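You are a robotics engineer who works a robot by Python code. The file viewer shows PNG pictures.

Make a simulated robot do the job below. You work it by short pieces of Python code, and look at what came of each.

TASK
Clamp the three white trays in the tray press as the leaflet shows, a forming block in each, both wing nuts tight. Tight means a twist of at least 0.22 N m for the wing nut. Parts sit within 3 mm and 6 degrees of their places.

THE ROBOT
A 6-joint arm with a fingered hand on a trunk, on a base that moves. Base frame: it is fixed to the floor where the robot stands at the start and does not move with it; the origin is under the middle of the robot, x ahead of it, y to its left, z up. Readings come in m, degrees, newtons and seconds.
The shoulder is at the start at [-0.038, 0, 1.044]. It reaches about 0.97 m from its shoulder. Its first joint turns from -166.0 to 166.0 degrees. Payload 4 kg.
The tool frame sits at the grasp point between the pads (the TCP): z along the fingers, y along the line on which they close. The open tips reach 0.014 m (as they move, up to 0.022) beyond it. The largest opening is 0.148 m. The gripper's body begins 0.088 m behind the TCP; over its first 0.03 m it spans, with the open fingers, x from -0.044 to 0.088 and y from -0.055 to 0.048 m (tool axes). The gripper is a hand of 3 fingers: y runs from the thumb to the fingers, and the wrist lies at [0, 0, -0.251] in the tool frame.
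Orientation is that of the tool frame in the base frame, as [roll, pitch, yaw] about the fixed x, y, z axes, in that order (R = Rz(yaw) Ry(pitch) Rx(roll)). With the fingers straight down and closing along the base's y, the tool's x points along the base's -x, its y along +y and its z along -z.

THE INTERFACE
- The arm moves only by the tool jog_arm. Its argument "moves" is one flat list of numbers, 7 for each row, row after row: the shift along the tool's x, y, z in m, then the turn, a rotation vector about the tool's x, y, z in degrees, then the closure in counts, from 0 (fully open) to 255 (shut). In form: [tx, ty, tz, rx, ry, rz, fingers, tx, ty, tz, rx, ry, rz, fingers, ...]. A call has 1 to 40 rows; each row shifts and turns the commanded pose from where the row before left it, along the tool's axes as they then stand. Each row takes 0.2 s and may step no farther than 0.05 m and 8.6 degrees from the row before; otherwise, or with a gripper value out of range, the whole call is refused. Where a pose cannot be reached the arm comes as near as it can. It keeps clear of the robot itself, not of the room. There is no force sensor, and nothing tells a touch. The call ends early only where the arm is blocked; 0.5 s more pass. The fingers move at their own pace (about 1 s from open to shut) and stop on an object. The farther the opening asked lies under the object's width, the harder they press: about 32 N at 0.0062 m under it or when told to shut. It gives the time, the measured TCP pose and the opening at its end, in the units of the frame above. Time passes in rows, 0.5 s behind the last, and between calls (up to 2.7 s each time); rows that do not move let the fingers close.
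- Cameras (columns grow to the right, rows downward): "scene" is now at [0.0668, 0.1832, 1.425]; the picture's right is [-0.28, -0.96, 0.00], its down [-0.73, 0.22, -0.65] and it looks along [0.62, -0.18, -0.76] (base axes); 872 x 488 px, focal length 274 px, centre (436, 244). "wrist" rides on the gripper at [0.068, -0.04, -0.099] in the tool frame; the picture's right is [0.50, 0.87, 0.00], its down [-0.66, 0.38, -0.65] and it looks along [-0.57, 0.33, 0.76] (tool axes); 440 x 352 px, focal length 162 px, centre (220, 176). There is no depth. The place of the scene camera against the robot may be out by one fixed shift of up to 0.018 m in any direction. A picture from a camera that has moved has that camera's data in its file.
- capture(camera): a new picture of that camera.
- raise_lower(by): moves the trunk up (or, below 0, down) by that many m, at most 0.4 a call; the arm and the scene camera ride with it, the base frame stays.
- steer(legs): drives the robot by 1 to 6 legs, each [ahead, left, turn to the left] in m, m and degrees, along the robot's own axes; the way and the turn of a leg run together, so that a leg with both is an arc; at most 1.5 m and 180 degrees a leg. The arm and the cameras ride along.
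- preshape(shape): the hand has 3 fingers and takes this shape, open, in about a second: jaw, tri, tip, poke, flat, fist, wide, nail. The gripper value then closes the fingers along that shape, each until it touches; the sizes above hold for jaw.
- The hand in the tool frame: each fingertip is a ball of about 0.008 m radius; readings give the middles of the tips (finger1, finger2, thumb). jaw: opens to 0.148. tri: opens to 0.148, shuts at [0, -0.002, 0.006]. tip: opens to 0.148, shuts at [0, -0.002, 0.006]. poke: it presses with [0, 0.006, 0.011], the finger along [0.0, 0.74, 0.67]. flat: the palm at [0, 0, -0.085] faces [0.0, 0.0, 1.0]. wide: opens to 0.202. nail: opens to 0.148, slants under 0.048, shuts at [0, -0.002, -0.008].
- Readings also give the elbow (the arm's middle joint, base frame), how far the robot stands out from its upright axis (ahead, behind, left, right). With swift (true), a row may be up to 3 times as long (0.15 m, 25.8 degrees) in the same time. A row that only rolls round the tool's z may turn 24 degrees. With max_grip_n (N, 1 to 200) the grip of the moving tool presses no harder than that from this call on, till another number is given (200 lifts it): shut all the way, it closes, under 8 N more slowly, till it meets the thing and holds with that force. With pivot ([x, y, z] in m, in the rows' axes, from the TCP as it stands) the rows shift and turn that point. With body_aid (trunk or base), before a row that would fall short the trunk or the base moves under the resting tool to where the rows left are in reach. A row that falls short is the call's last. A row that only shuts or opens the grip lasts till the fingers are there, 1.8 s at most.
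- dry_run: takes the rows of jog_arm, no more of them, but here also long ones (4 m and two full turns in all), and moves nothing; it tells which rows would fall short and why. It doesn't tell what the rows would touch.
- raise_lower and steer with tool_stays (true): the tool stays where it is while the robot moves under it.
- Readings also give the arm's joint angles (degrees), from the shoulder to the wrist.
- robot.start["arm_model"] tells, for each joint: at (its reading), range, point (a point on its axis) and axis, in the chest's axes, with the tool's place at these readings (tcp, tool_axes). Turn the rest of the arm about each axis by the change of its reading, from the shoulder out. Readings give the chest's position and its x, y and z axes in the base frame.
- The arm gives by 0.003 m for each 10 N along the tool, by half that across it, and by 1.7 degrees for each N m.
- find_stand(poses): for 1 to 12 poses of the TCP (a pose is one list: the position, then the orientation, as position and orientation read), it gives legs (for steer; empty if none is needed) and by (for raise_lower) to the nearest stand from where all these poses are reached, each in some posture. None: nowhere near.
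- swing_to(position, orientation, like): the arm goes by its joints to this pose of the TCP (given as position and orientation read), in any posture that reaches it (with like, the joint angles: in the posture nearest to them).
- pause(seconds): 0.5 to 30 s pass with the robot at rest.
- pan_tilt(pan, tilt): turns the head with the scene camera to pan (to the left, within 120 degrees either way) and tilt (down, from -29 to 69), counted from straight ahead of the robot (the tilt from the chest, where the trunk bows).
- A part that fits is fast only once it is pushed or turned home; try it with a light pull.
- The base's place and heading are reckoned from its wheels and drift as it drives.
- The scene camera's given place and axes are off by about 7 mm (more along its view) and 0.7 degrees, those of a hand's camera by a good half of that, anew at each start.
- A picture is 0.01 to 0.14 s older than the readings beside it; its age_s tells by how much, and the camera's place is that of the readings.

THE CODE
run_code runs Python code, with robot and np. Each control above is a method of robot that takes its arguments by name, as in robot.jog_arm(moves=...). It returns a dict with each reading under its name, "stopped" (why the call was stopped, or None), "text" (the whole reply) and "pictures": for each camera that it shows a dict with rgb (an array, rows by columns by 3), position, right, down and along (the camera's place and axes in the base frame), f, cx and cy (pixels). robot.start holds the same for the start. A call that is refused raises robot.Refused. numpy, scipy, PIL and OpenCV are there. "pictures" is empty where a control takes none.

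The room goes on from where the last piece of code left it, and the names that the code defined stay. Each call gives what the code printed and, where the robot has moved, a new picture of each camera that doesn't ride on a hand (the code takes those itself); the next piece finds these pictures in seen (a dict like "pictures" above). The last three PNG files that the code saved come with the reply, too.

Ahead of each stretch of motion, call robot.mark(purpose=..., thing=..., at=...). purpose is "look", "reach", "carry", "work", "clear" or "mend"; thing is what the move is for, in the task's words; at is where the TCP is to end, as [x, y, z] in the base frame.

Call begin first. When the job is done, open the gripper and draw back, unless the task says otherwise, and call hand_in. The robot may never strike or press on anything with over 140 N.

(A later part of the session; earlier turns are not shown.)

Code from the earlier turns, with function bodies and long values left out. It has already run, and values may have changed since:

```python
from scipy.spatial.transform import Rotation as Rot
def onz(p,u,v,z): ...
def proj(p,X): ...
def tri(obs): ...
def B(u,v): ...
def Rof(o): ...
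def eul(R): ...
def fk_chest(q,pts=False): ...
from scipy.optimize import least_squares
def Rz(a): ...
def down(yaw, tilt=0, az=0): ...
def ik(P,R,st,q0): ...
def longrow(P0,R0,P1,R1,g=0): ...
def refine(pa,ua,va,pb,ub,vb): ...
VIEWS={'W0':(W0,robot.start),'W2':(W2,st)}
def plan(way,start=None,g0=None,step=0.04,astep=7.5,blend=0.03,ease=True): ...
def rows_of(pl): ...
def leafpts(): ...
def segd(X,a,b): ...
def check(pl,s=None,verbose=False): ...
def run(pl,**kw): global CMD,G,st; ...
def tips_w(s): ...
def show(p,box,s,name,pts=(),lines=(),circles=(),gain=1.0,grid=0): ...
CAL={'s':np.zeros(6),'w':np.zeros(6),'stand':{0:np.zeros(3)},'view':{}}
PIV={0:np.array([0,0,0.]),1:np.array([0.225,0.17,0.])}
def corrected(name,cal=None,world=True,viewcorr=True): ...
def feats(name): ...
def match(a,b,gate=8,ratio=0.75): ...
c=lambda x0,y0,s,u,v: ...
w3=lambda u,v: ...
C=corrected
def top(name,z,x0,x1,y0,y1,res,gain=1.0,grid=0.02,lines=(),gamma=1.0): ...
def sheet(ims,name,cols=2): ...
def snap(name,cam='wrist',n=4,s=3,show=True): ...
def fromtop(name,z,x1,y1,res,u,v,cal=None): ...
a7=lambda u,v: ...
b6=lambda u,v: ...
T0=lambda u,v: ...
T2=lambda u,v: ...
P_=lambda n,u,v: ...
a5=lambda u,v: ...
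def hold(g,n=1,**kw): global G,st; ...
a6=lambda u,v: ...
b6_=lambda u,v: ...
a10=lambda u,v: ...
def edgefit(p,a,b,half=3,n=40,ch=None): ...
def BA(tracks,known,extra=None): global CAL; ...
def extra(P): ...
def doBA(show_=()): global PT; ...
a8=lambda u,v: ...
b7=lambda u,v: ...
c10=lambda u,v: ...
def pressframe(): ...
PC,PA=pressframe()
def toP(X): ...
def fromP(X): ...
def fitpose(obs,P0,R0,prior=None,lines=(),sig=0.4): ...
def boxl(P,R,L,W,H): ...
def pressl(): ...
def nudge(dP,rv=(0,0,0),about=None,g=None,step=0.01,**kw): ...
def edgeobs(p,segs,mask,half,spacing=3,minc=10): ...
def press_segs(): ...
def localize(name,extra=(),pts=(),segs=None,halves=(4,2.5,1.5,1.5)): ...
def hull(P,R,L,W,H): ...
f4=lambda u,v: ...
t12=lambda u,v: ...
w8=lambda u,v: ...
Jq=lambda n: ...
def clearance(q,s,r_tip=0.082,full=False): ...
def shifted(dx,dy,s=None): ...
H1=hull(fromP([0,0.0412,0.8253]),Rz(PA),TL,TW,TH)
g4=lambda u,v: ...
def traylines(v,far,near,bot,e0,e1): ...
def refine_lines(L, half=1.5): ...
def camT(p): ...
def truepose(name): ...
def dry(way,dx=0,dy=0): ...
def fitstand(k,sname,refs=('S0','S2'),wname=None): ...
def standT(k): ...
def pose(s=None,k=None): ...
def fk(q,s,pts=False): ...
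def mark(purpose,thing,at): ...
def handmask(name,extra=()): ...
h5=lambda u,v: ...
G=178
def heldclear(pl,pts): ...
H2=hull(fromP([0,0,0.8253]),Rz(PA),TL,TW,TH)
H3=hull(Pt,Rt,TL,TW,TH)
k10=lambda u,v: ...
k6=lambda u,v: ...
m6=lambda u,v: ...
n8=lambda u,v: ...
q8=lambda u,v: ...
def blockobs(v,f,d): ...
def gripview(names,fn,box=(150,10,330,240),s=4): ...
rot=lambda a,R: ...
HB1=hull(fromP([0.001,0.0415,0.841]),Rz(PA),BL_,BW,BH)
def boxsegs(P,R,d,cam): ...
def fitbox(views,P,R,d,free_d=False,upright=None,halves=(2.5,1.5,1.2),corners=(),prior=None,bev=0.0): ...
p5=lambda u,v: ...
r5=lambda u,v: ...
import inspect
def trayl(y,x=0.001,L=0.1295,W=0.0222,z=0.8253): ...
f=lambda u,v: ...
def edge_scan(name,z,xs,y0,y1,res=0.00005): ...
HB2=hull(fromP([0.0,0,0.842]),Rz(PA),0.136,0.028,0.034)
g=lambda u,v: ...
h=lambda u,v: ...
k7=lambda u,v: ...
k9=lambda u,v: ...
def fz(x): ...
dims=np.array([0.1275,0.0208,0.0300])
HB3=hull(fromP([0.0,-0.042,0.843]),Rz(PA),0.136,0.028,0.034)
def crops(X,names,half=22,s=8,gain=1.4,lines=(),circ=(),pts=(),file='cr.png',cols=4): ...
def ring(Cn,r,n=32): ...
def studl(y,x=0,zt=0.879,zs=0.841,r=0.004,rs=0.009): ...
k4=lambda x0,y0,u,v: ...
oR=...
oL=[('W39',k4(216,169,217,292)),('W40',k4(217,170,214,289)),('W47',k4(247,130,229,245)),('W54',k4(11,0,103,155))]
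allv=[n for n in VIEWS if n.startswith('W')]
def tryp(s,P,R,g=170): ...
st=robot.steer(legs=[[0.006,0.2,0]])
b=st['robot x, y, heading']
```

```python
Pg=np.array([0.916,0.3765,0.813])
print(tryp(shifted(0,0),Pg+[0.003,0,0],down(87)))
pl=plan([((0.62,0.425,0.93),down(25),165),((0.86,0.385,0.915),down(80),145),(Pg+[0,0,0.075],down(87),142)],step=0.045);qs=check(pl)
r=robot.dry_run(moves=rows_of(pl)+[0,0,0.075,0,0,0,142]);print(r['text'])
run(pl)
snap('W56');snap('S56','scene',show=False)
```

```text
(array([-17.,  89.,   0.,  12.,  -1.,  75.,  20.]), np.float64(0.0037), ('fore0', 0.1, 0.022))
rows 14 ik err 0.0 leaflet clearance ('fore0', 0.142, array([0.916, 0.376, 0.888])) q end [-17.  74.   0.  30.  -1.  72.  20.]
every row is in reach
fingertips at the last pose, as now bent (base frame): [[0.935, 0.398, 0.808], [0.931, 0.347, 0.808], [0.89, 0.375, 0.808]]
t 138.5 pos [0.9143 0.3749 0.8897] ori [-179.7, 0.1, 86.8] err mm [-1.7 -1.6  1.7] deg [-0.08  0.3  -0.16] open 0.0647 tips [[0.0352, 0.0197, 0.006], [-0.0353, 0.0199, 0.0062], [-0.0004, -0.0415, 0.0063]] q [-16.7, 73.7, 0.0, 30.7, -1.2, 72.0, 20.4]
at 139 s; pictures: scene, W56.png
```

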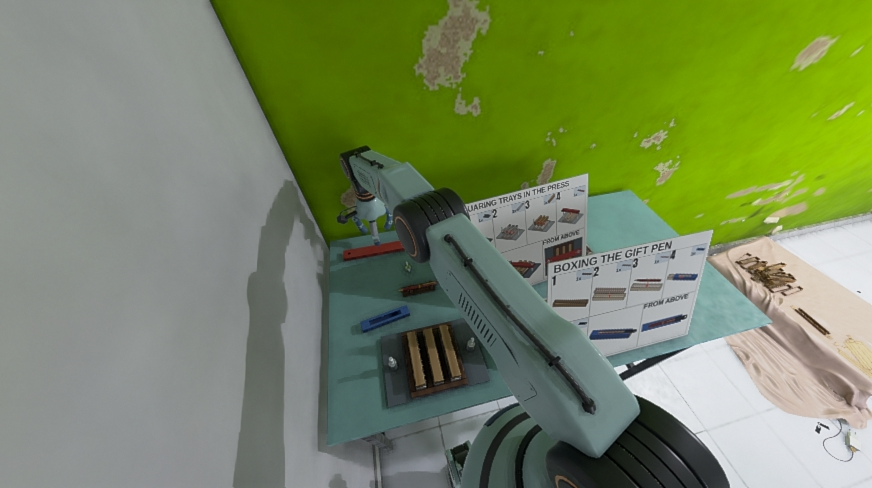

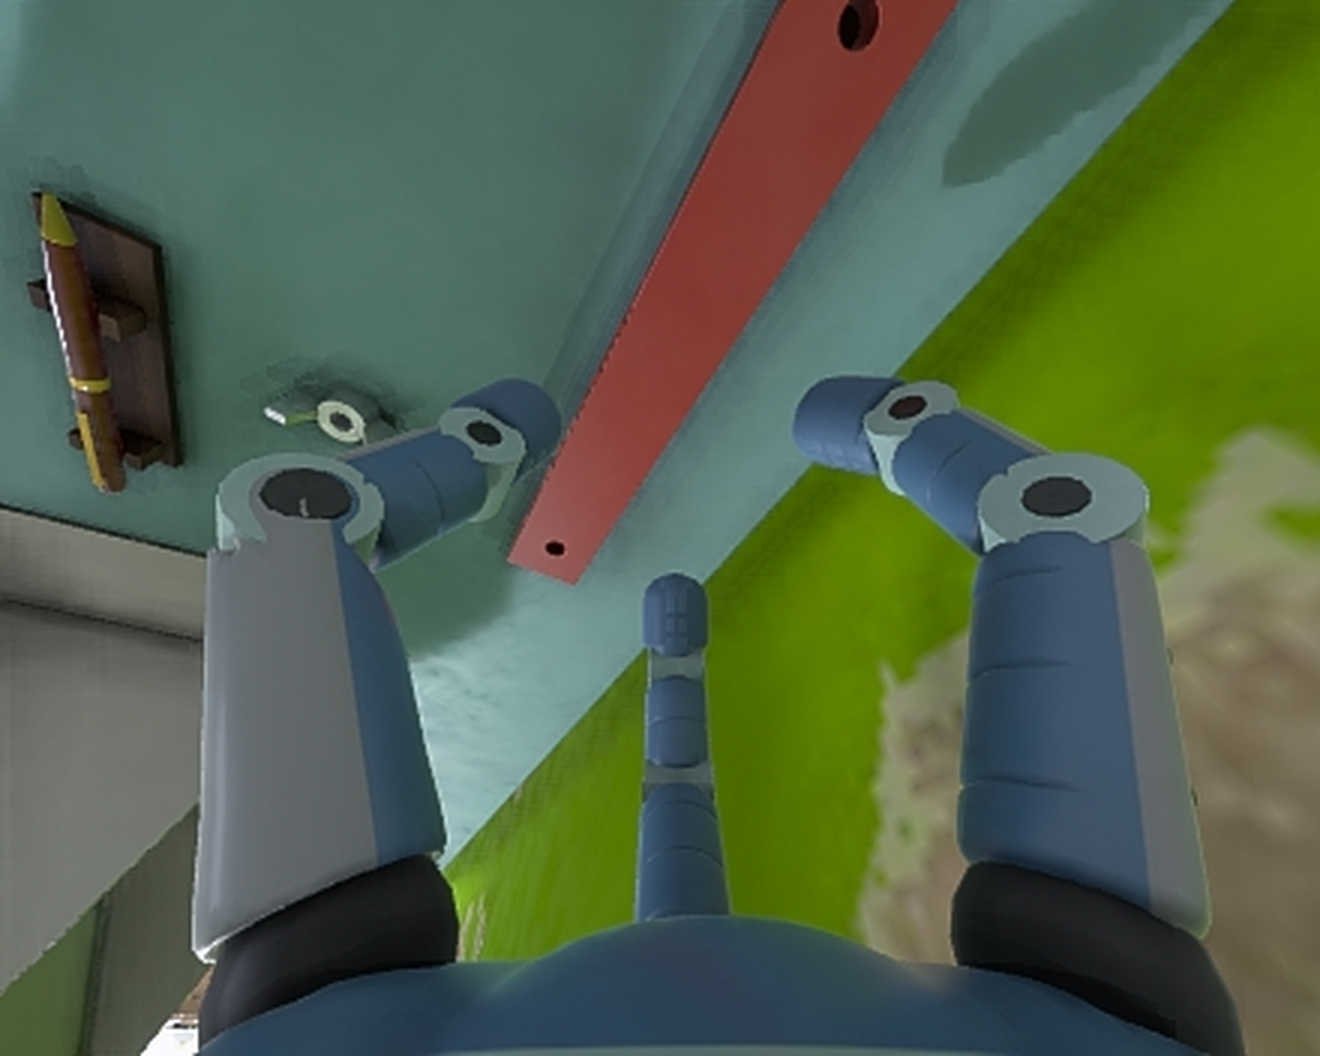

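```python
p=C('W56')
hl=onz(p,*g(858,22),0.8155);hr=onz(p,*g(555,548),0.8155)
print(hl,hr,np.linalg.norm(hl-hr),(hl+hr)/2,np.degrees(np.arctan2(*(hl-hr)[1::-1])))
for uv in[(509,562),(575,585),(783,0),(957,0)]:print(onz(p,*g(*uv),0.8155))
sheet([top('W56',0.8155,0.88,0.945,0.44,0.505,0.00008,1.5,0.005),top('W56',0.8155,0.87,0.935,0.245,0.31,0.00008,1.5,0.005),top('W56',0.811,0.775,0.84,0.27,0.335,0.00008,1.5,0.005),top('W50',0.811,0.60,0.665,-0.345,-0.28,0.00008,1.2,0.005)],'bar_top.png')
```

```text
[0.912  0.4753 0.8155] [0.9018 0.2752 0.8155] 0.20036381664507555 [0.9069 0.3752 0.8155] 87.06744364001742
[0.8846 0.2561 0.8155]
[0.9192 0.2549 0.8155]
[0.8936 0.4702 0.8155]
[0.9306 0.4886 0.8155]
at 139 s; pictures: bar_top.png
```

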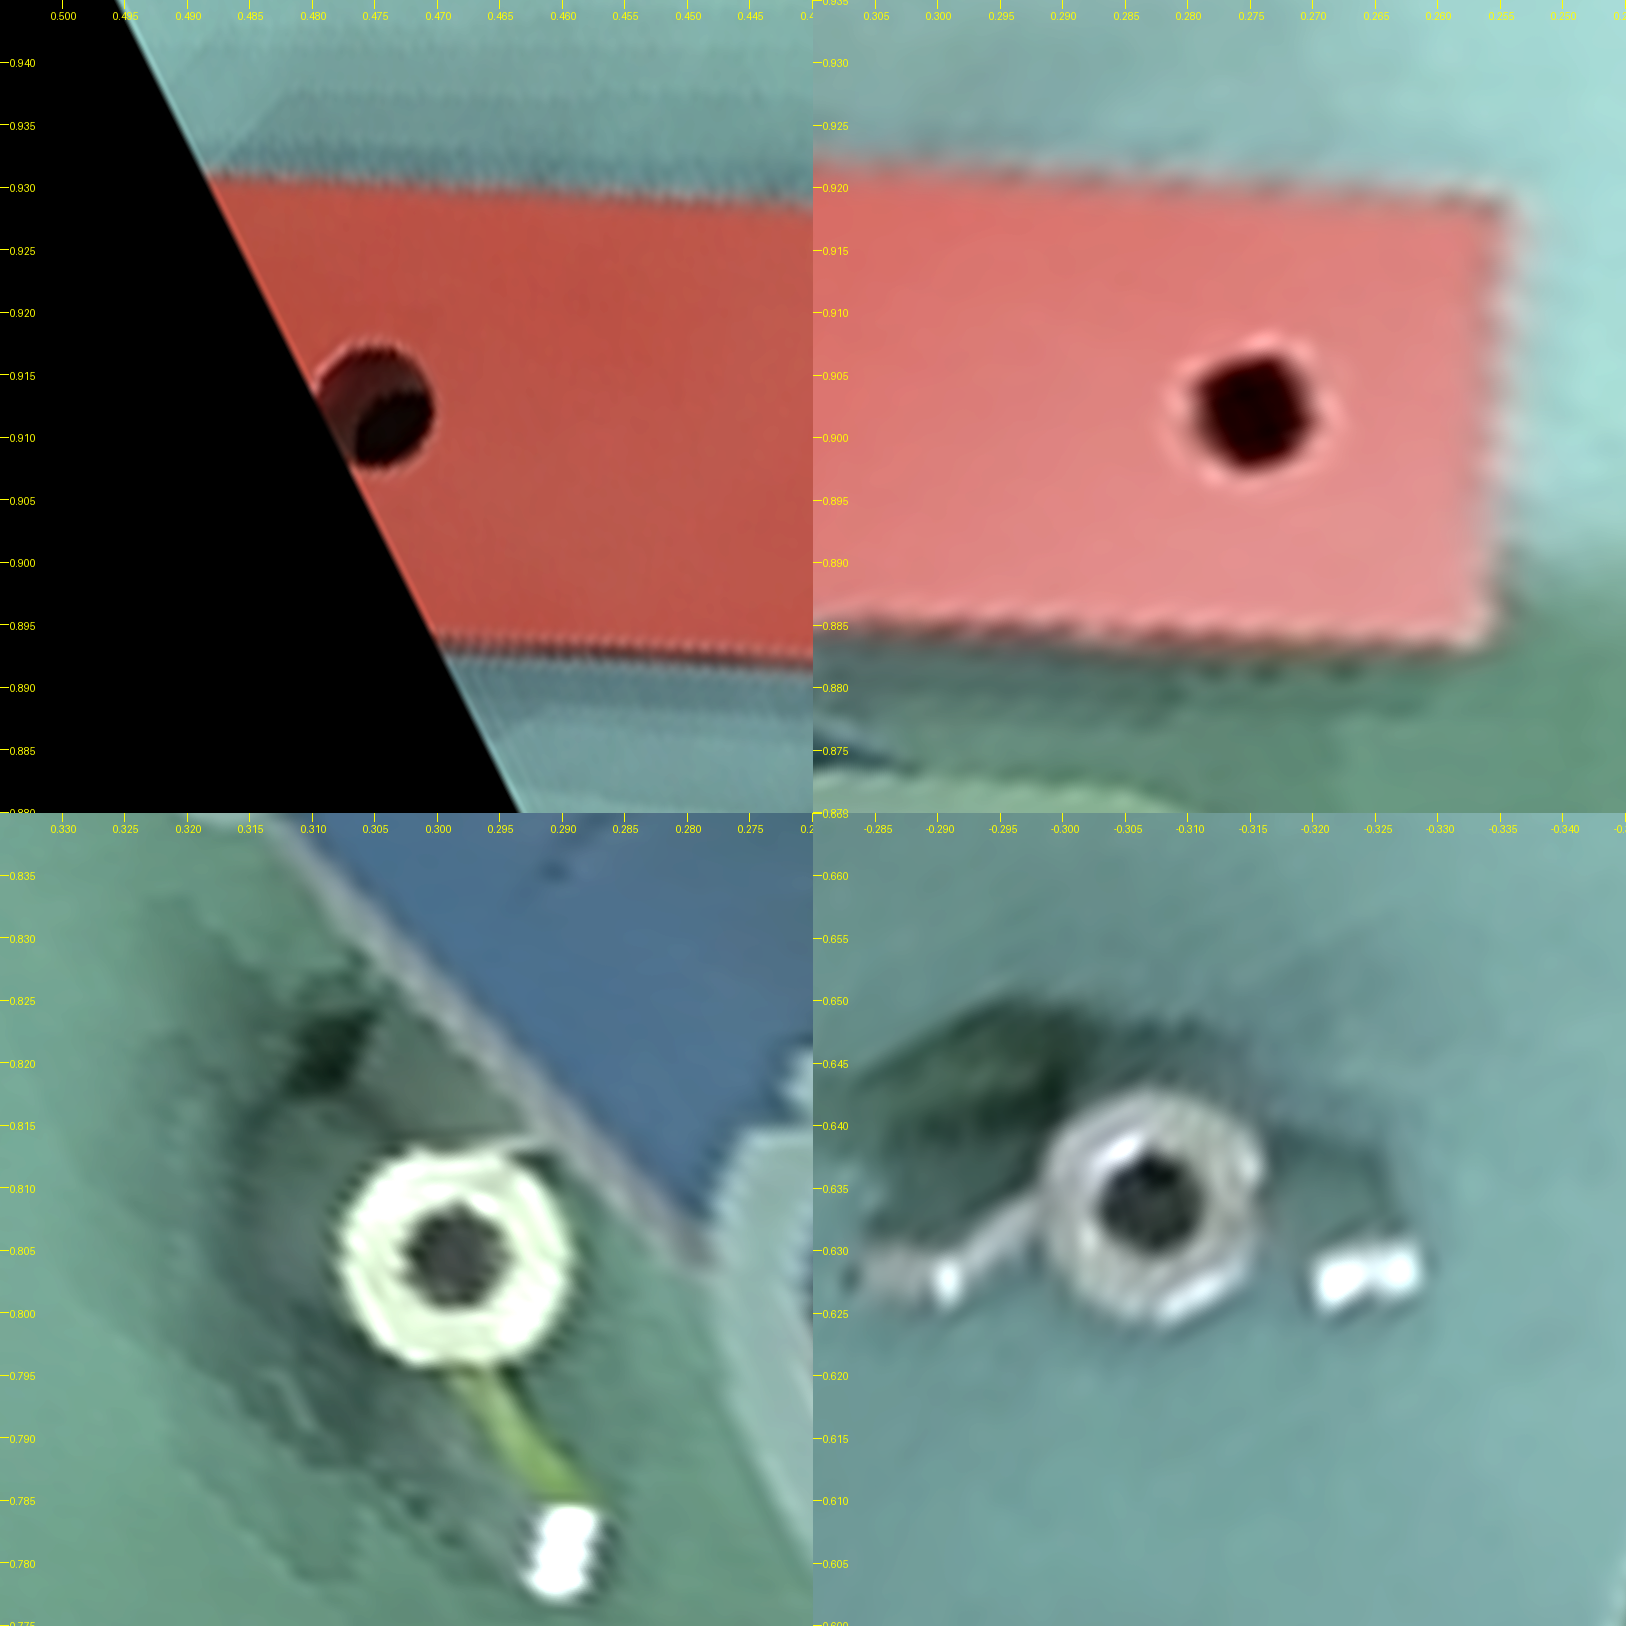

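```python
BARD=np.array([0.240,0.036,0.017])
Pg=np.array([0.9152,0.3748,0.8148]);Rg=down(87.07)
pl=plan([(Pg+[0,0,0.03],Rg,145),(Pg,Rg,150)],step=0.022,blend=0.008);check(pl)
run(pl)
hold(186,5,max_grip_n=10)
snap('W57',show=False)
mark('carry','red clamp bar',[0.523,0.30,0.858])
P,R=pose()
pl=plan([(P+[-0.004,0,0.035],R,G)],step=0.015);run(pl)
snap('W58',show=False)
ims=[]
for n in('W57','W58'):
    Pt,Rt=truepose(n)
    if n=='W57':Pbar,Rbar=np.array([0.9069,0.3752,0.8155]),Rz(87.07)
    else:Pbar,Rbar=Pt+Rt@relP,Rt@relR
    relP=Rt.T@(Pbar-Pt);relR=Rt.T@Rbar;print(relP)
    ims.append(show(C(n),(130,0,380,270),3,None,lines=boxl(Pbar,Rbar,*BARD)+[ring(Pbar+Rbar@[a,0,0],0.0048) for a in(-0.1,0.1)],gain=1.3))
sheet(ims,'bar_grip.png')
```

```text
rows 5 ik err 0.0 leaflet clearance ('fore0', 0.107, array([0.915, 0.375, 0.815])) q end [-17.  83.   0.  23.  -1.  70.  20.]
t 139.9 pos [0.916  0.3749 0.8148] ori [179.6, -0.3, 86.8] err mm [0.8 0.1 0. ] deg [ 0.28 -0.42 -0.23] open 0.0613 tips [[0.033, 0.0194, 0.0064], [-0.0333, 0.0195, 0.0064], [-0.0002, -0.0385, 0.0061]] q [-16.5, 82.3, 0.0, 25.3, -1.1, 68.1, 20.3]
t 141.6 stopped None pos [0.9191, 0.3738, 0.8146] [179.7, -0.3, 86.8] open 0.0463 tips [[0.02, 0.0147, 0.003], [-0.0213, 0.0142, 0.0047], [-0.0004, -0.0329, 0.0059]]
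t 142.9 pos [0.9135 0.3752 0.8482] ori [179.6, -0.3, 86.8] err mm [ 1.5  0.4 -1.4] deg [-0.01 -0.1  -0.  ] open 0.0472 tips [[0.0206, 0.0129, 0.0046], [-0.0211, 0.0131, 0.0039], [-0.0002, -0.0338, 0.0059]] q [-16.6, 75.9, 0.0, 33.0, -1.2, 66.7, 20.6]
[ 0.0002 -0.0078  0.0005]
[ 0.0002 -0.0078  0.0005]
at 143 s; pictures: scene, bar_grip.png
```

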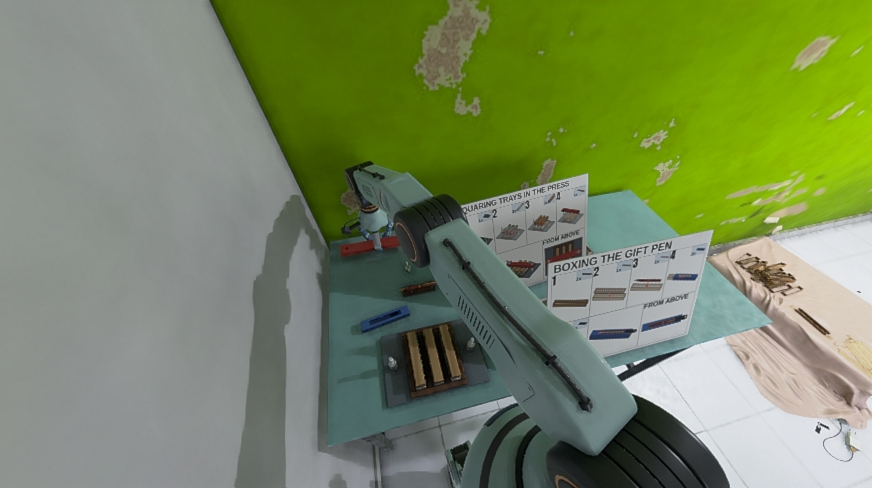

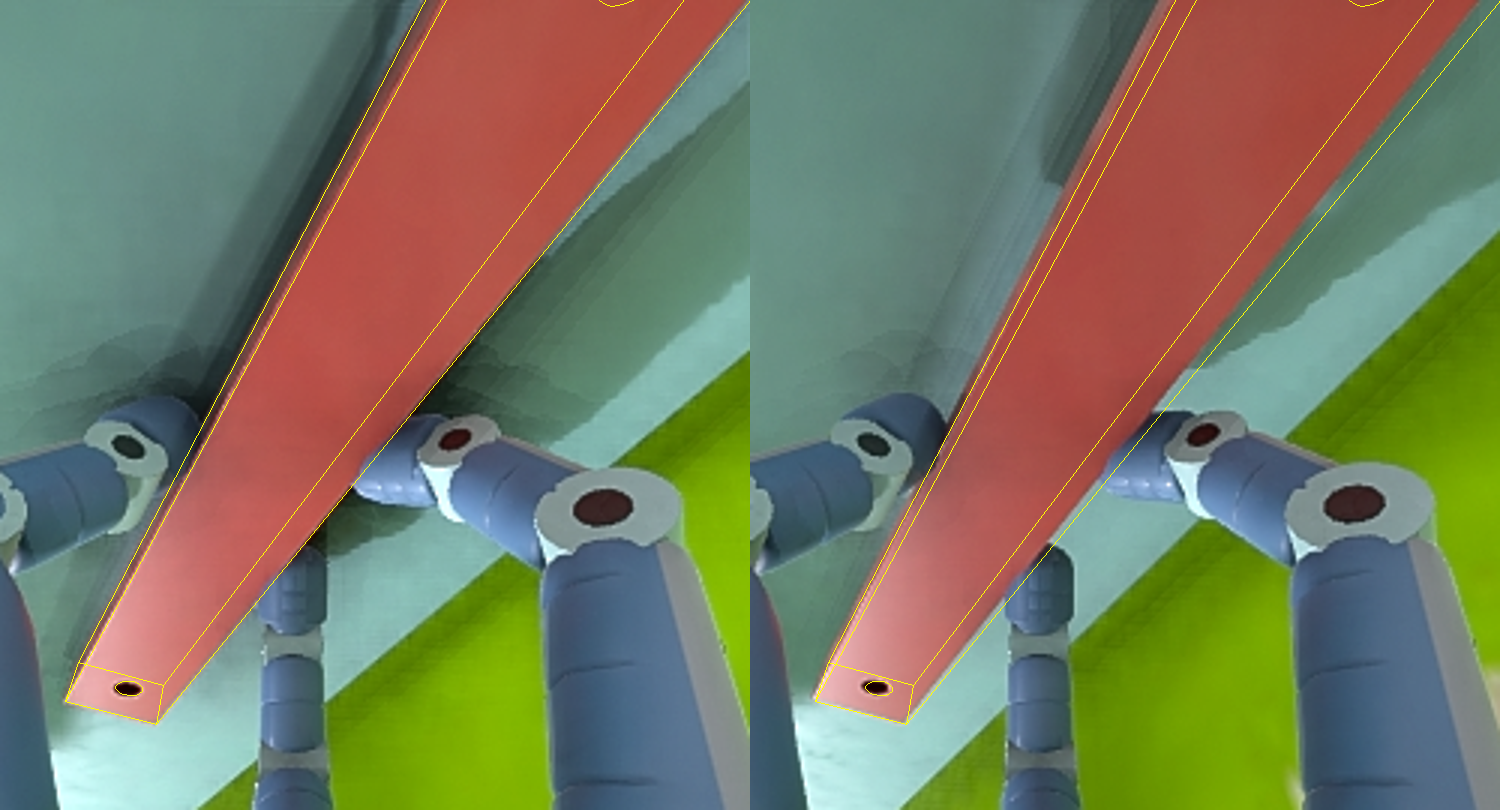

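```python
snap('W59',show=False)
def fitbar(n,P,R,hole=None,halves=(6,4,2.5,1.5),prior=None,mask=()):
    p=C(n)
    # dark blob of the far hole
    for h in halves:
        E,S=boxsegs(P,R,BARD,p['position'])
        O=[(R.T@(x-P),nn,uv,si) for x,nn,uv,si in edgeobs(p,S,handmask(n,mask),h,spacing=2)]
        uv0=proj(p,P+R@[-0.1,0,0]);u,v=int(uv0[0]),int(uv0[1]);w=p['rgb'][v-6:v+7,u-9:u+10,0].astype(float);w=np.clip(np.median(w)*0.7-w,0,None)
        yy,xx=np.mgrid[v-6:v+7,u-9:u+10];hc=np.array([(w*xx).sum(),(w*yy).sum()])/w.sum()+0.5
        def f(x):
            Pq=P+x[:3];Rq=R@Rot.from_rotvec(x[3:]).as_matrix()
            e=np.einsum('ij,ij->i',proj(p,Pq+np.array([k[0] for k in O])@Rq.T)-np.array([k[2] for k in O]),np.array([k[1] for k in O]))
            r=list(np.sign(e)*np.sqrt(np.log1p((e/0.4)**2))*0.6)+list((proj(p,Pq+Rq@[-0.1,0,0])-hc)/0.2)+list(x[3:]/0.1)
            if prior:r+=list(prior(Pq,Rq))
            return np.array(r)
        s=least_squares(f,np.zeros(6),x_scale=[.001]*3+[.01]*3);P=P+s.x[:3];R=R@Rot.from_rotvec(s.x[3:]).as_matrix()
    sd=np.sqrt(np.diag(np.linalg.inv(s.jac.T@s.jac)));print('n',np.bincount([k[3] for k in O]),'rms',np.sqrt(np.mean(s.fun**2)).round(2),'sd',(sd[:3]*1000).round(2),np.degrees(sd[3:6]).round(2),'hole',hc)
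    return P,R
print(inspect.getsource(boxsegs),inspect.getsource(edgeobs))
ims=[]
for n in('W57','W58','W59'):
    Pt,Rt=truepose(n)
    Pb,Rb=fitbar(n,Pt+Rt@relP,Rt@relR,prior=lambda P,R:[(Rt.T@(P-Pt))[0]/0.0005])
    print(n,Pb,eul(Rb),Rt.T@(Pb-Pt))
    ims.append(show(C(n),(130,0,380,270),3,None,lines=boxl(Pb,Rb,*BARD)+[ring(Pb+Rb@[a,0,0],0.0048) for a in(-0.1,0.1)],gain=1.3))
ims.append(show(C('W59'),(170,110,310,260),5,None,gain=1.3))
sheet(ims,'bar_grip2.png')
print(np.abs(VIEWS['W58'][0]['rgb'].astype(float)-VIEWS['W59'][0]['rgb']).mean())
```

```text
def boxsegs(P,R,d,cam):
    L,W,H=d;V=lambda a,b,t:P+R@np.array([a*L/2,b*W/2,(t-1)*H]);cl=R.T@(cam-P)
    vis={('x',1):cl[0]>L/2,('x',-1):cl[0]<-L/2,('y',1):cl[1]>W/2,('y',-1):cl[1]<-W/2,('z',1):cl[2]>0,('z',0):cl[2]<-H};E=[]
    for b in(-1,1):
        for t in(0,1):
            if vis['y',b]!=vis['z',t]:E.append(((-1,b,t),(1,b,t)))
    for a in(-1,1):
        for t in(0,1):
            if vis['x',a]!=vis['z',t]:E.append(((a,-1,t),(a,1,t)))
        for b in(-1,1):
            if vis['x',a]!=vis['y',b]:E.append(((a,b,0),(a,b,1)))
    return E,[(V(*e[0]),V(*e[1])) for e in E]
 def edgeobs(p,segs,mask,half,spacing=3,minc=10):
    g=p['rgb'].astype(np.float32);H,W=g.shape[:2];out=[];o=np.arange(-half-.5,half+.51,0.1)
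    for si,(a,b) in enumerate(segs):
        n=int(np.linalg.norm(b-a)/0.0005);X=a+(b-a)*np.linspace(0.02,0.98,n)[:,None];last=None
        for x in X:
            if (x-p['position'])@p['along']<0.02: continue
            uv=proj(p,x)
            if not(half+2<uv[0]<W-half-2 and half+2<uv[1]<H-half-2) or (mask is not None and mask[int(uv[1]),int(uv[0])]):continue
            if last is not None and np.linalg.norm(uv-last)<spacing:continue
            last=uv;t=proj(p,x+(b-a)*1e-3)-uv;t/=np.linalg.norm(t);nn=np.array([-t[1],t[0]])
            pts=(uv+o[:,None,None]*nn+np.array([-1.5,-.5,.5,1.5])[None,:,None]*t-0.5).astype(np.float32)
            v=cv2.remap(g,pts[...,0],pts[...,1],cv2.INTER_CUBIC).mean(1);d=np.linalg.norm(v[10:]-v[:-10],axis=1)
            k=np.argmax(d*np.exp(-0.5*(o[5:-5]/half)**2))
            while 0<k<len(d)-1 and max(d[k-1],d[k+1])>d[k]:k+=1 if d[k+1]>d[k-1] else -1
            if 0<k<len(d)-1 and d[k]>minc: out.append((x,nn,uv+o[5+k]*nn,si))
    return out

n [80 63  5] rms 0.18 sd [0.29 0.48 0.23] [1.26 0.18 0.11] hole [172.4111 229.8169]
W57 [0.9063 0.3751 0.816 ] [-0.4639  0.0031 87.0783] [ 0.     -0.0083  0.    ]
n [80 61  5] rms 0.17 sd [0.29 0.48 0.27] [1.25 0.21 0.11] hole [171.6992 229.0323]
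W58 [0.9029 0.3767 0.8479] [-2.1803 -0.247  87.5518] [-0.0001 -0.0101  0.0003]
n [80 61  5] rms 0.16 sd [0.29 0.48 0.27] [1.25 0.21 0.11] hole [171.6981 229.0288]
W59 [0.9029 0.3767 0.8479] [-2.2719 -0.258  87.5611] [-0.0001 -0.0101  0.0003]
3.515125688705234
at 143 s; pictures: bar_grip2.png
```

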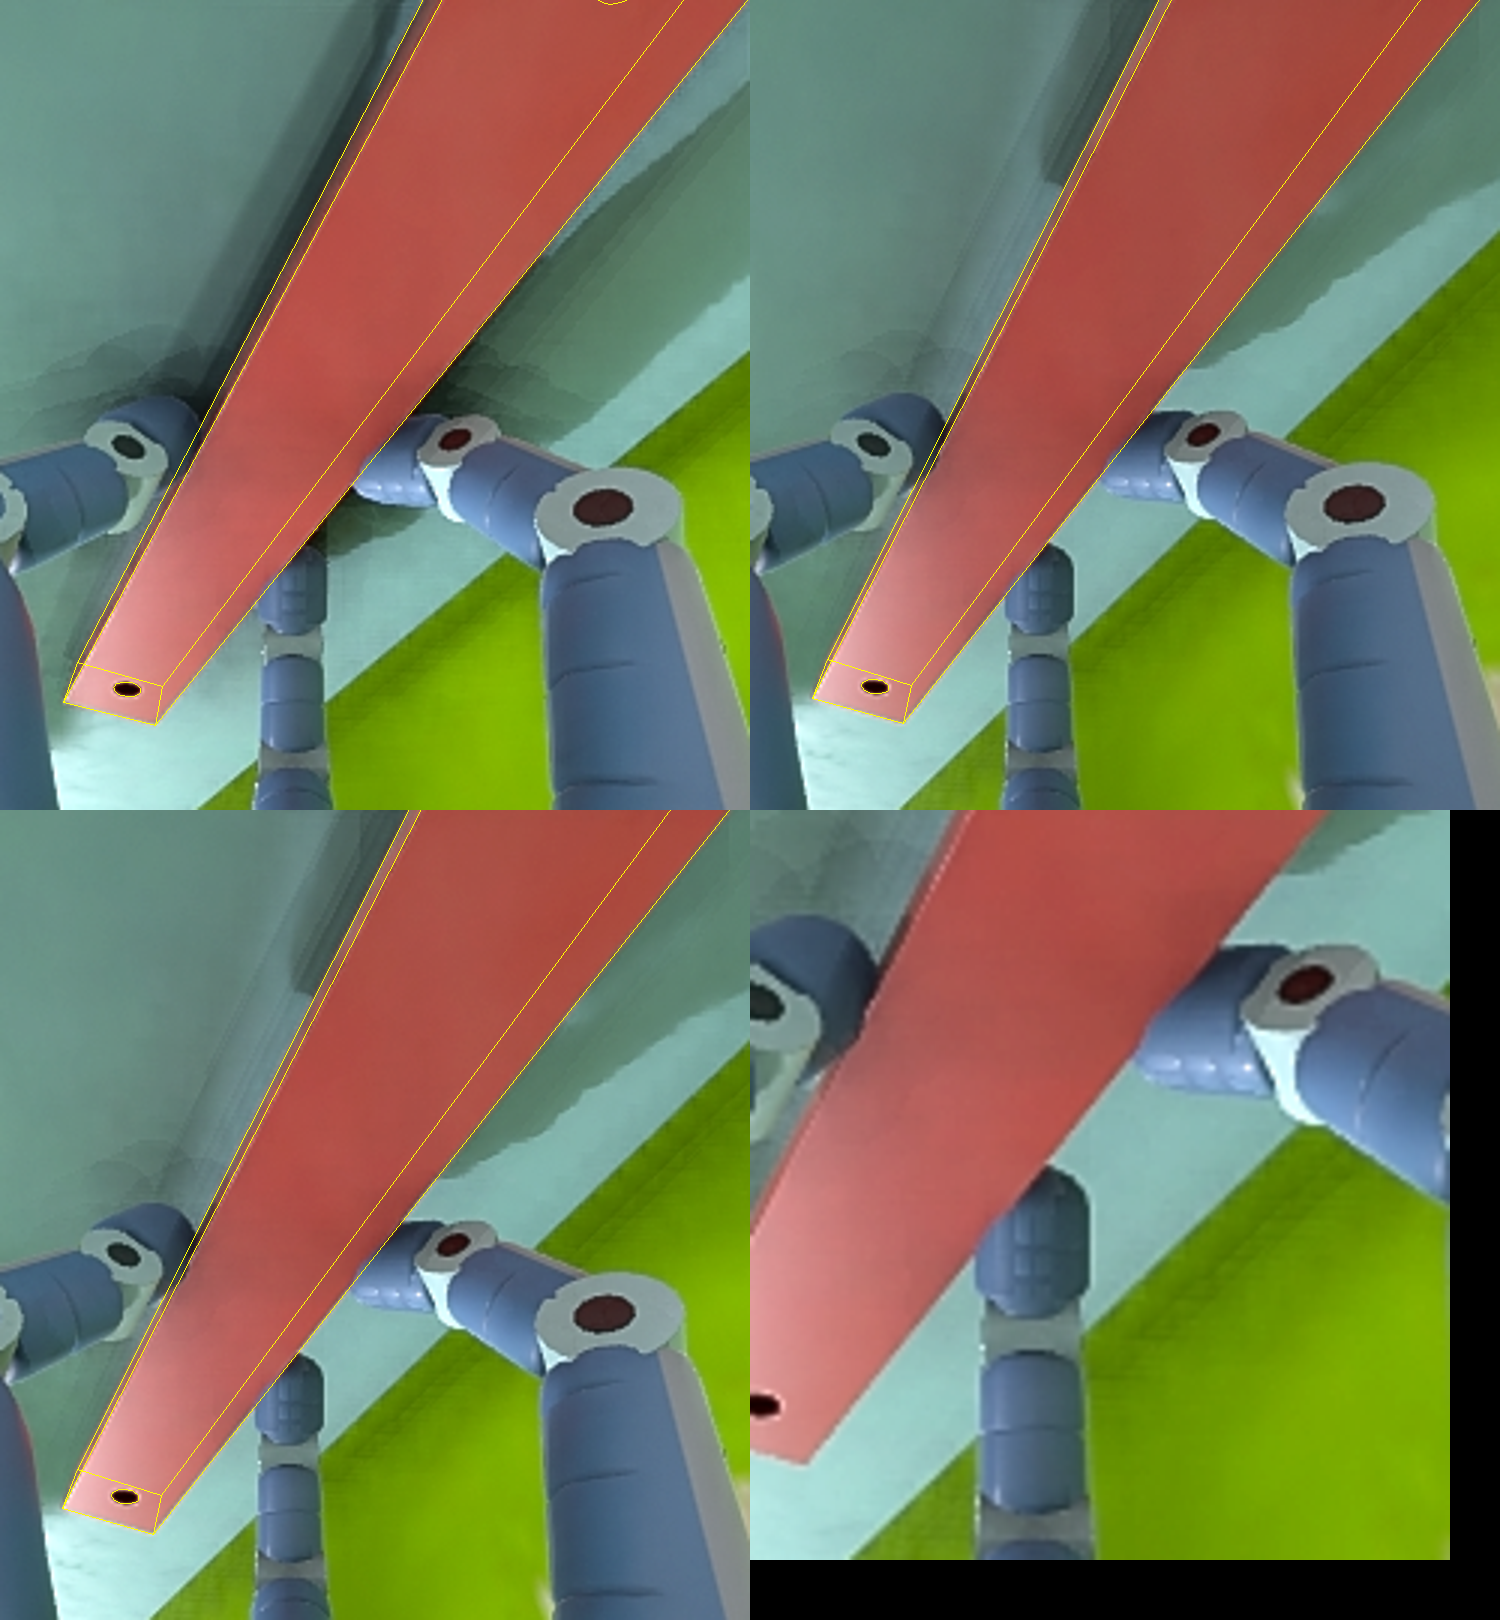

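```python
Pt,Rt=truepose('W59');relP=Rt.T@(Pb-Pt);relR=Rt.T@Rb
Rtar=Rz(90+PA);Rh=Rtar@relR.T;print(eul(Rh))
Rh=down(eul(Rh)[2])
pl=plan([((0.88,0.38,0.905),None,G),((0.625,0.428,0.918),Rh,G)],step=0.04);check(pl)
run(pl)
st=robot.steer(legs=[[-0.068,-0.131,0]]);print(st['stopped'],st['robot x, y, heading'],st['position'],st['orientation'],st['fingertips'])
CURSTAND=4;b=st['robot x, y, heading'];PIV[4]=np.array([b[0],b[1],0]);CAL['stand'][4]=np.zeros(3)
snap('S60','scene',show=False);fitstand(4,'S60')
snap('W60');print(pose())
```

```text
[-178.2521    0.0187   86.4168]
rows 10 ik err 0.0 leaflet clearance ('fore0', 0.14, array([0.903, 0.377, 0.866])) q end [-34.  34.   0. 111.  -4.  32.  41.]
t 145.4 pos [0.6233 0.4255 0.9179] ori [-179.9, -0.2, 86.9] err mm [-1.7 -2.5 -0.1] deg [0.21 0.09 0.53] open 0.0465 tips [[0.0206, 0.0129, 0.0046], [-0.0217, 0.0113, 0.0039], [-0.0002, -0.0338, 0.0059]] q [-33.4, 33.7, 0.0, 111.6, -3.9, 31.4, 40.1]
None [0.1757, 0.0375, 0.4] [0.5578, 0.2935, 0.9187] [-179.8, 0.2, 86.9] [[0.0206, 0.0129, 0.0046], [-0.0217, 0.0113, 0.0039], [-0.0002, -0.0338, 0.0059]]
n 20 drift [-0.0008  0.0036  0.0008 -0.      0.     -0.0002  0.0003  0.0008  0.    ] med px 0.08212637656633412
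(array([0.5568, 0.2974, 0.9187]), array([[ 0.0533,  0.9986, -0.0037],
       [ 0.9986, -0.0533, -0.0033],
       [-0.0035, -0.0035, -1.    ]]))
at 147 s; pictures: scene, W60.png
```

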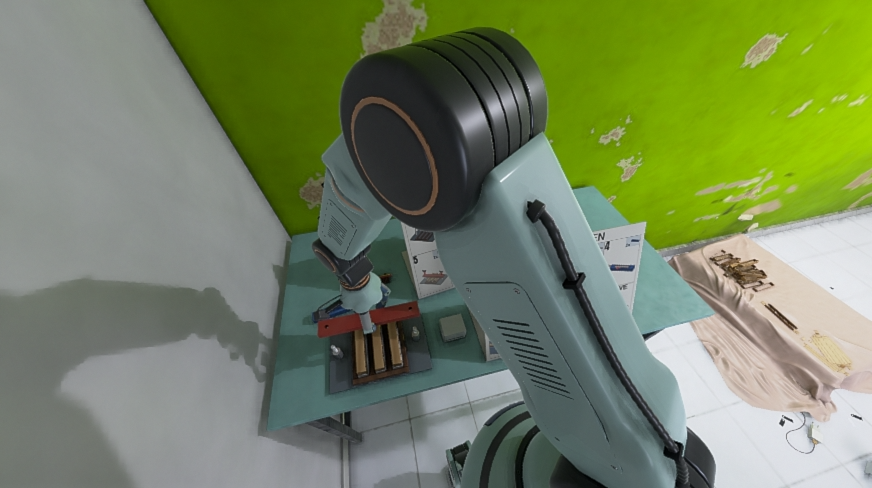

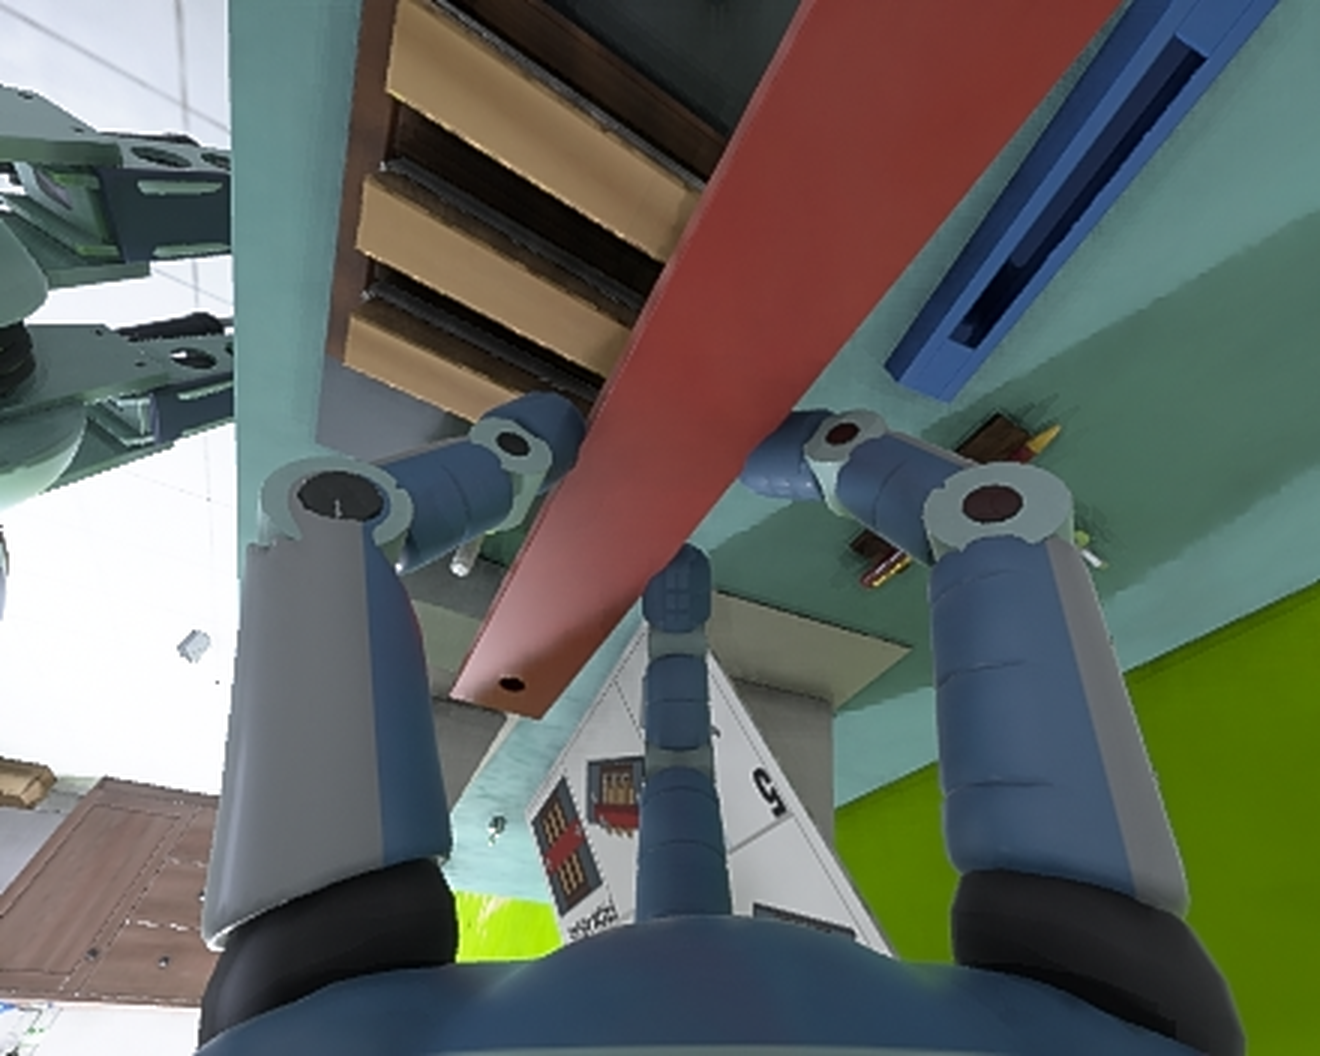

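```python
import copy
Pt,Rt=truepose('W60')
HBAR=hull(Pt+Rt@relP+[0,0,0.002],Rt@relR,0.25,0.046,0.021)
localize('W60',[H1,H2,H3,HB1,HB2,HB3,HBAR],pts=[(fromP([-0.0007,-0.0990,0.8753]),g(458,570)),(PT['plateFR'],g(317,443))])
localize('W55',[H1,H2,H3,HB1,HB2,HB3],pts=[(PT['plateBL'],g(873,137)),(PT['plateFL'],g(637,496)),(PT['plateBR'],g(1253,457)),(fromP([-0.0007,-0.0990,0.8753]),g(1146,648))])
print({k:toP(v).round(4) for k,v in PT.items() if k[:5] in('plate','frame')})
names=['W14','W15','W16','W19','W20','W21','W29','W30','W31','W36','W37','W38','W39','W40','W43','W44','W45','W46','W47','W51','W52','W53','W54','W55','W60']
EO={}
for n in names:
    Pt_,Rt_=truepose(n)
    held=hull(Pt_+Rt_@[0,-0.006,-0.012],Rt_@Rof([180,0,0]),0.16,0.036,0.05) if n!='W60' else HBAR
    ob=edgeobs(C(n),press_segs(),handmask(n,[H1,H2,H3,HB1,HB2,HB3,held]),1.5);S_=press_segs()
    EO[n]=(np.array([o[3] for o in ob]),np.array([np.linalg.norm(o[0]-S_[o[3]][0])/np.linalg.norm(S_[o[3]][1]-S_[o[3]][0]) for o in ob]),np.array([o[1] for o in ob]),np.array([o[2] for o in ob]))
SO=[(n,-1,uv) for n,uv in oR]+[(n,1,uv) for n,uv in oL]+[('W60',-1,g(458,570)),('W55',-1,g(1146,648))]
def model(m):
    Q=Rz(PA+m[2]);c0=PC+[m[0],m[1],0];S=[]
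    for L,W,z in((m[3],m[4],0.8088+m[5]),(m[6],m[7],m[8])):
        K=[c0+Q@np.array([a*L/2,b*W/2,z]) for a,b in((-1,1),(-1,-1),(1,-1),(1,1))];S+=[(K[i],K[(i+1)%4]) for i in range(4)]
    return np.array(S),{s:c0+Q@np.array([0,s*m[9],m[10]]) for s in(-1,1)}
m0=np.array([0,0,0,0.169,0.248,0,0.159,0.136,0.8178,0.099,0.8753])
def BAres(x,intr=True,report=False):
    cal=copy.deepcopy(CAL) if False else dict(CAL,view=dict(CAL['view']),stand=dict(CAL['stand']))
    cal['w']=x[:6];m=x[6:17];I=x[17:21]
    for i,k in enumerate((2,3,4)):cal['stand'][k]=x[21+3*i:24+3*i]
    S,T_=model(m);r=[];pr=[];cams={}
    def pj(p,X):
        X=X-p['position'];z=X@p['along'];a=X@p['right']/z;b=X@p['down']/z;k=(1+I[0])*(1+I[1]*(a*a+b*b))
        return np.stack([p['cx']+I[2]+p['f']*a*k,p['cy']+I[3]+p['f']*b*k],-1)
    for i,n in enumerate(names):
        v=x[30+6*i:36+6*i];cal['view'][n]=v;p=C(n,cal);cams[n]=p;si,t,nn,uv=EO[n]
        e=np.einsum('ij,ij->i',pj(p,S[si,0]+(S[si,1]-S[si,0])*t[:,None])-uv,nn);r.append(np.sign(e)*np.sqrt(np.log1p((e/0.4)**2))*0.6)
        pr+=list(v[:3]/0.0008)+list(v[3:]/0.0025)
        if report:print(n,np.median(np.abs(e)).round(2),(v[:3]*1000).round(1),np.degrees(v[3:]).round(2))
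    es=np.array([pj(cams[n],T_[s])-uv for n,s,uv in SO])
    if report:print(es.round(1).tolist())
    return np.concatenate(r+[es.ravel()/0.4,pr,(x[:3]-CAL['w'][:3])/0.003,(x[3:6]-CAL['w'][3:])/0.007,[m[5]/0.001],I/(np.array([0.02,0.02,2,2]) if intr else 1e-6),(x[21:30]-x0[21:30])/np.tile([0.003,0.003,0.003],3)])
x0=np.r_[CAL['w'],m0,np.zeros(4),CAL['stand'][2],CAL['stand'][3],CAL['stand'][4],np.concatenate([CAL['view'][n] for n in names])]
import time
SOL={}
for intr in(False,True):
    t=time.time();xs=np.r_[[.001]*3,[.003]*3,.001,.001,.2,[.001]*8,.01,.01,1,1,[.001]*9,np.tile([.001]*3+[.003]*3,len(names))]
    s=least_squares(BAres,x0,x_scale=xs,kwargs=dict(intr=intr),max_nfev=12);SOL[intr]=s.x
    sd=np.sqrt(np.diag(np.linalg.inv(s.jac.T@s.jac)))
    print(intr,time.time()-t,'cost',s.cost,'\nw',s.x[:6],sd[:6],'\nm',s.x[6:17],sd[6:17],'\nI',s.x[17:21],sd[17:21],'\nstand',s.x[21:30])
BAres(SOL[True],report=True);
```

```text
W60 corr mm [ 1.7  2.  -0.8] deg [ 0.13 -0.13 -0.18] n [45  2  0  0 31  0  0 17] med 0.21 sd [0.56 0.49 0.57]
W55 corr mm [3.4 1.1 0.3] deg [ 0.24 -0.34  0.03] n [11  8 50 44  5  1 28 22] med 0.2 sd [0.55 0.39 0.55]
{'plateFR': array([-0.0845, -0.1241,  0.8088]), 'plateBL': array([0.0845, 0.124 , 0.8089]), 'plateBR': array([ 0.0844, -0.1241,  0.8088]), 'frameBL': array([0.0799, 0.0678, 0.8177]), 'frameBR': array([ 0.0799, -0.0677,  0.8178]), 'plateFL': array([-0.0844,  0.1241,  0.8089]), 'frameFL': array([-0.08  ,  0.0678,  0.8177]), 'frameFR': array([-0.0799, -0.0678,  0.8178])}
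False 15.13346004486084 cost 255.3569873623497 
w [-0.0038 -0.001   0.0022  0.0004 -0.0068  0.0023] [0.0004 0.0007 0.001  0.0009 0.0029 0.0034] 
m [-0.0013  0.0003  0.1957  0.1713  0.2517 -0.0001  0.1629  0.1366  0.8174
  0.101   0.8748] [0.0004 0.0005 0.2569 0.0008 0.0012 0.0009 0.0008 0.0006 0.0009 0.0005
 0.001 ] 
I [-0.  0.  0.  0.] [0. 0. 0. 0.] 
stand [-0.001   0.0058  0.0007 -0.0015  0.0026  0.0014  0.0009  0.0043 -0.0002]
True 16.35624074935913 cost 250.32685485442698 
w [-0.0033 -0.001   0.0024  0.0065 -0.0051  0.003 ] [0.0005 0.0007 0.0011 0.003  0.003  0.0034] 
m [-0.0014  0.0003  0.1006  0.1723  0.2523 -0.      0.1638  0.1373  0.8175
  0.1009  0.8751] [0.0004 0.0004 0.2583 0.0009 0.0013 0.0009 0.0009 0.0007 0.0009 0.0005
 0.001 ] 
I [-0.0052  0.0014  1.0362 -1.2206] [0.0036 0.0009 0.4259 0.5569] 
stand [-0.0012  0.0059  0.0005 -0.0015  0.0027  0.0016  0.0011  0.0041 -0.    ]
W14 0.08 [ 0.5 -0.2  0.4] [-0.04 -0.02 -0.06]
W15 0.08 [-0.7  0.5  0.5] [ 0.04  0.04 -0.1 ]
W16 0.1 [-0.4 -0.3 -0.2] [-0.02  0.   -0.13]
W19 0.09 [ 0.6 -0.3 -0.9] [-0.04 -0.07  0.1 ]
W20 0.11 [ 0.3 -0.4  0.5] [ 0.06 -0.02  0.05]
W21 0.11 [-0.6  0.4 -0.2] [-0.01 -0.07  0.12]
W29 0.13 [-0.4  0.2  0.5] [-0.14  0.14 -0.05]
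W30 0.15 [-0.9 -0.5  0.4] [-0.1  -0.02  0.12]
W31 0.15 [0.6 0.1 0.2] [-0.06 -0.02 -0.05]
W36 0.18 [ 0.2 -0.1  0.1] [ 0.06  0.07 -0.  ]
W37 0.19 [-0.2  0.2 -0.5] [ 0.13  0.13 -0.08]
W38 0.14 [0.8 1.1 0.4] [0.22 0.   0.04]
W39 0.13 [-0.1 -0.5  0.6] [-0.08 -0.05 -0.09]
W40 0.16 [-0.1 -0.7  0.7] [-0.03 -0.03 -0.11]
W43 0.16 [ 0.3 -0.1 -0.4] [-0.09 -0.02  0.12]
W44 0.12 [ 0.4 -0.1  1.2] [0.09 0.   0.11]
W45 0.11 [-0.3 -0.  -1.1] [ 0.03 -0.02  0.04]
W46 0.11 [ 0.1  0.4 -0.4] [ 0.03 -0.13  0.06]
W47 0.24 [-0.2  0.3 -0.1] [ 0.2  0.1 -0.1]
W51 0.22 [0.4 0.6 0.8] [-0.04 -0.02 -0.01]
W52 0.14 [ 0.1  0.1 -1. ] [-0.01  0.01 -0.09]
W53 0.1 [-1.1  0.1 -0.7] [0.1  0.08 0.  ]
W54 0.18 [ 0.5 -0.9 -0.3] [0.1  0.   0.14]
W55 0.09 [0.1 0.2 0.1] [0.02 0.   0.02]
W60 0.21 [ 0.1  0.  -0.6] [ 0.04  0.11 -0.01]
[[-0.4, 0.3], [-0.2, 0.3], [0.5, -0.4], [1.0, -0.2], [0.4, -0.5], [-0.1, 0.1], [0.2, -0.2], [0.1, 0.0], [-0.7, 1.3], [1.0, -0.2], [0.5, -0.2], [0.1, 0.3]]
at 147 s; pictures: none, as the robot has not moved
```

```python
def BA2(x): return np.r_[BAres(x,False),(x[6+9]-0.1)/0.0001,(x[6+3]-0.170)/0.0004,(x[6+4]-0.250)/0.0004]
s=least_squares(BA2,SOL[False],x_scale=xs,max_nfev=10);x=s.x;print(s.cost,x[:6],x[6:17],x[21:30])
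OLD=dict(w=CAL['w'].copy(),PC=PC.copy(),PA=PA,stand=copy.deepcopy(CAL['stand']),view=copy.deepcopy(CAL['view']))
S,T_=model(x[6:17])
CAL['w']=x[:6].copy()
for i,k in enumerate((2,3,4)):CAL['stand'][k]=x[21+3*i:24+3*i].copy()
for i,n in enumerate(names):CAL['view'][n]=x[30+6*i:36+6*i].copy()
for j,nm in enumerate(('plate','frame')):
    for i,k in enumerate(('FL','FR','BR','BL')):PT[nm+k]=S[4*j+i,0].copy()
PC=PC+[x[6],x[7],0];PA=PA+x[8];SL,SR=T_[1],T_[-1];print(PC,PA,SL,SR)
ims=[]
for n in('W57','W59','W60'):
    Pt,Rt=truepose(n)
    Pb,Rb=fitbar(n,Pt+Rt@relP,Rt@relR,prior=lambda P,R:[(Rt.T@(P-Pt))[0]/0.002])
    print(n,Pb,eul(Rb),Rt.T@(Pb-Pt))
p=C('W56');hl=onz(p,*g(858,22),0.8155);hr=onz(p,*g(555,548),0.8155);print(hl,hr,np.linalg.norm(hl-hr))
L=boxl(Pb,Rb,*BARD)+[ring(Pb+Rb@[a,0,0],0.0048) for a in(-0.1,0.1)]+[ring(SR,0.003),ring(SL,0.003)]+press_segs()+sum([boxl(fromP([0.001,y,0.842]),Rz(PA),0.1285,0.021,0.03)[:1] for y in(-0.042,0,0.042)],[])
show(C('W60'),(90,0,380,250),5,'w60_a.png',lines=L,gain=1.3)
```

```text
257.83906250911883 [-0.004  -0.0012  0.0033  0.0009 -0.0069  0.0026] [-0.0011  0.0002  0.1767  0.17    0.2498 -0.      0.1616  0.1356  0.8174
  0.1001  0.8746] [-0.0008  0.0059  0.0006 -0.0013  0.0018  0.0014  0.001   0.0043 -0.0004]
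[0.5136 0.3012 0.    ] -2.6916421197926934 [0.5183 0.4011 0.8746] [0.5089 0.2012 0.8746]
n [82 62  6] rms 0.2 sd [0.29 1.27 0.33] [1.31 0.28 0.15] hole [172.4111 229.8169]
W57 [0.9074 0.3784 0.8154] [-0.0991 -0.0101 87.267 ] [ 0.0016 -0.0089  0.0006]
n [80 59  5] rms 0.14 sd [0.31 1.32 0.38] [1.32 0.32 0.15] hole [171.697  229.0277]
W59 [0.9039 0.3788 0.8472] [-2.4943 -0.5741 87.8971] [ 0.0002 -0.0107  0.001 ]
n [81 59  5] rms 0.14 sd [0.29 1.32 0.34] [1.34 0.32 0.16] hole [170.8182 228.174 ]
W60 [0.547  0.2988 0.9159] [ 0.0974  0.266  87.1377] [ 0.0009 -0.0107  0.0019]
[0.9123 0.4792 0.8155] [0.9027 0.2794 0.8155] 0.2000611417297123
at 147 s; pictures: w60_a.png
```

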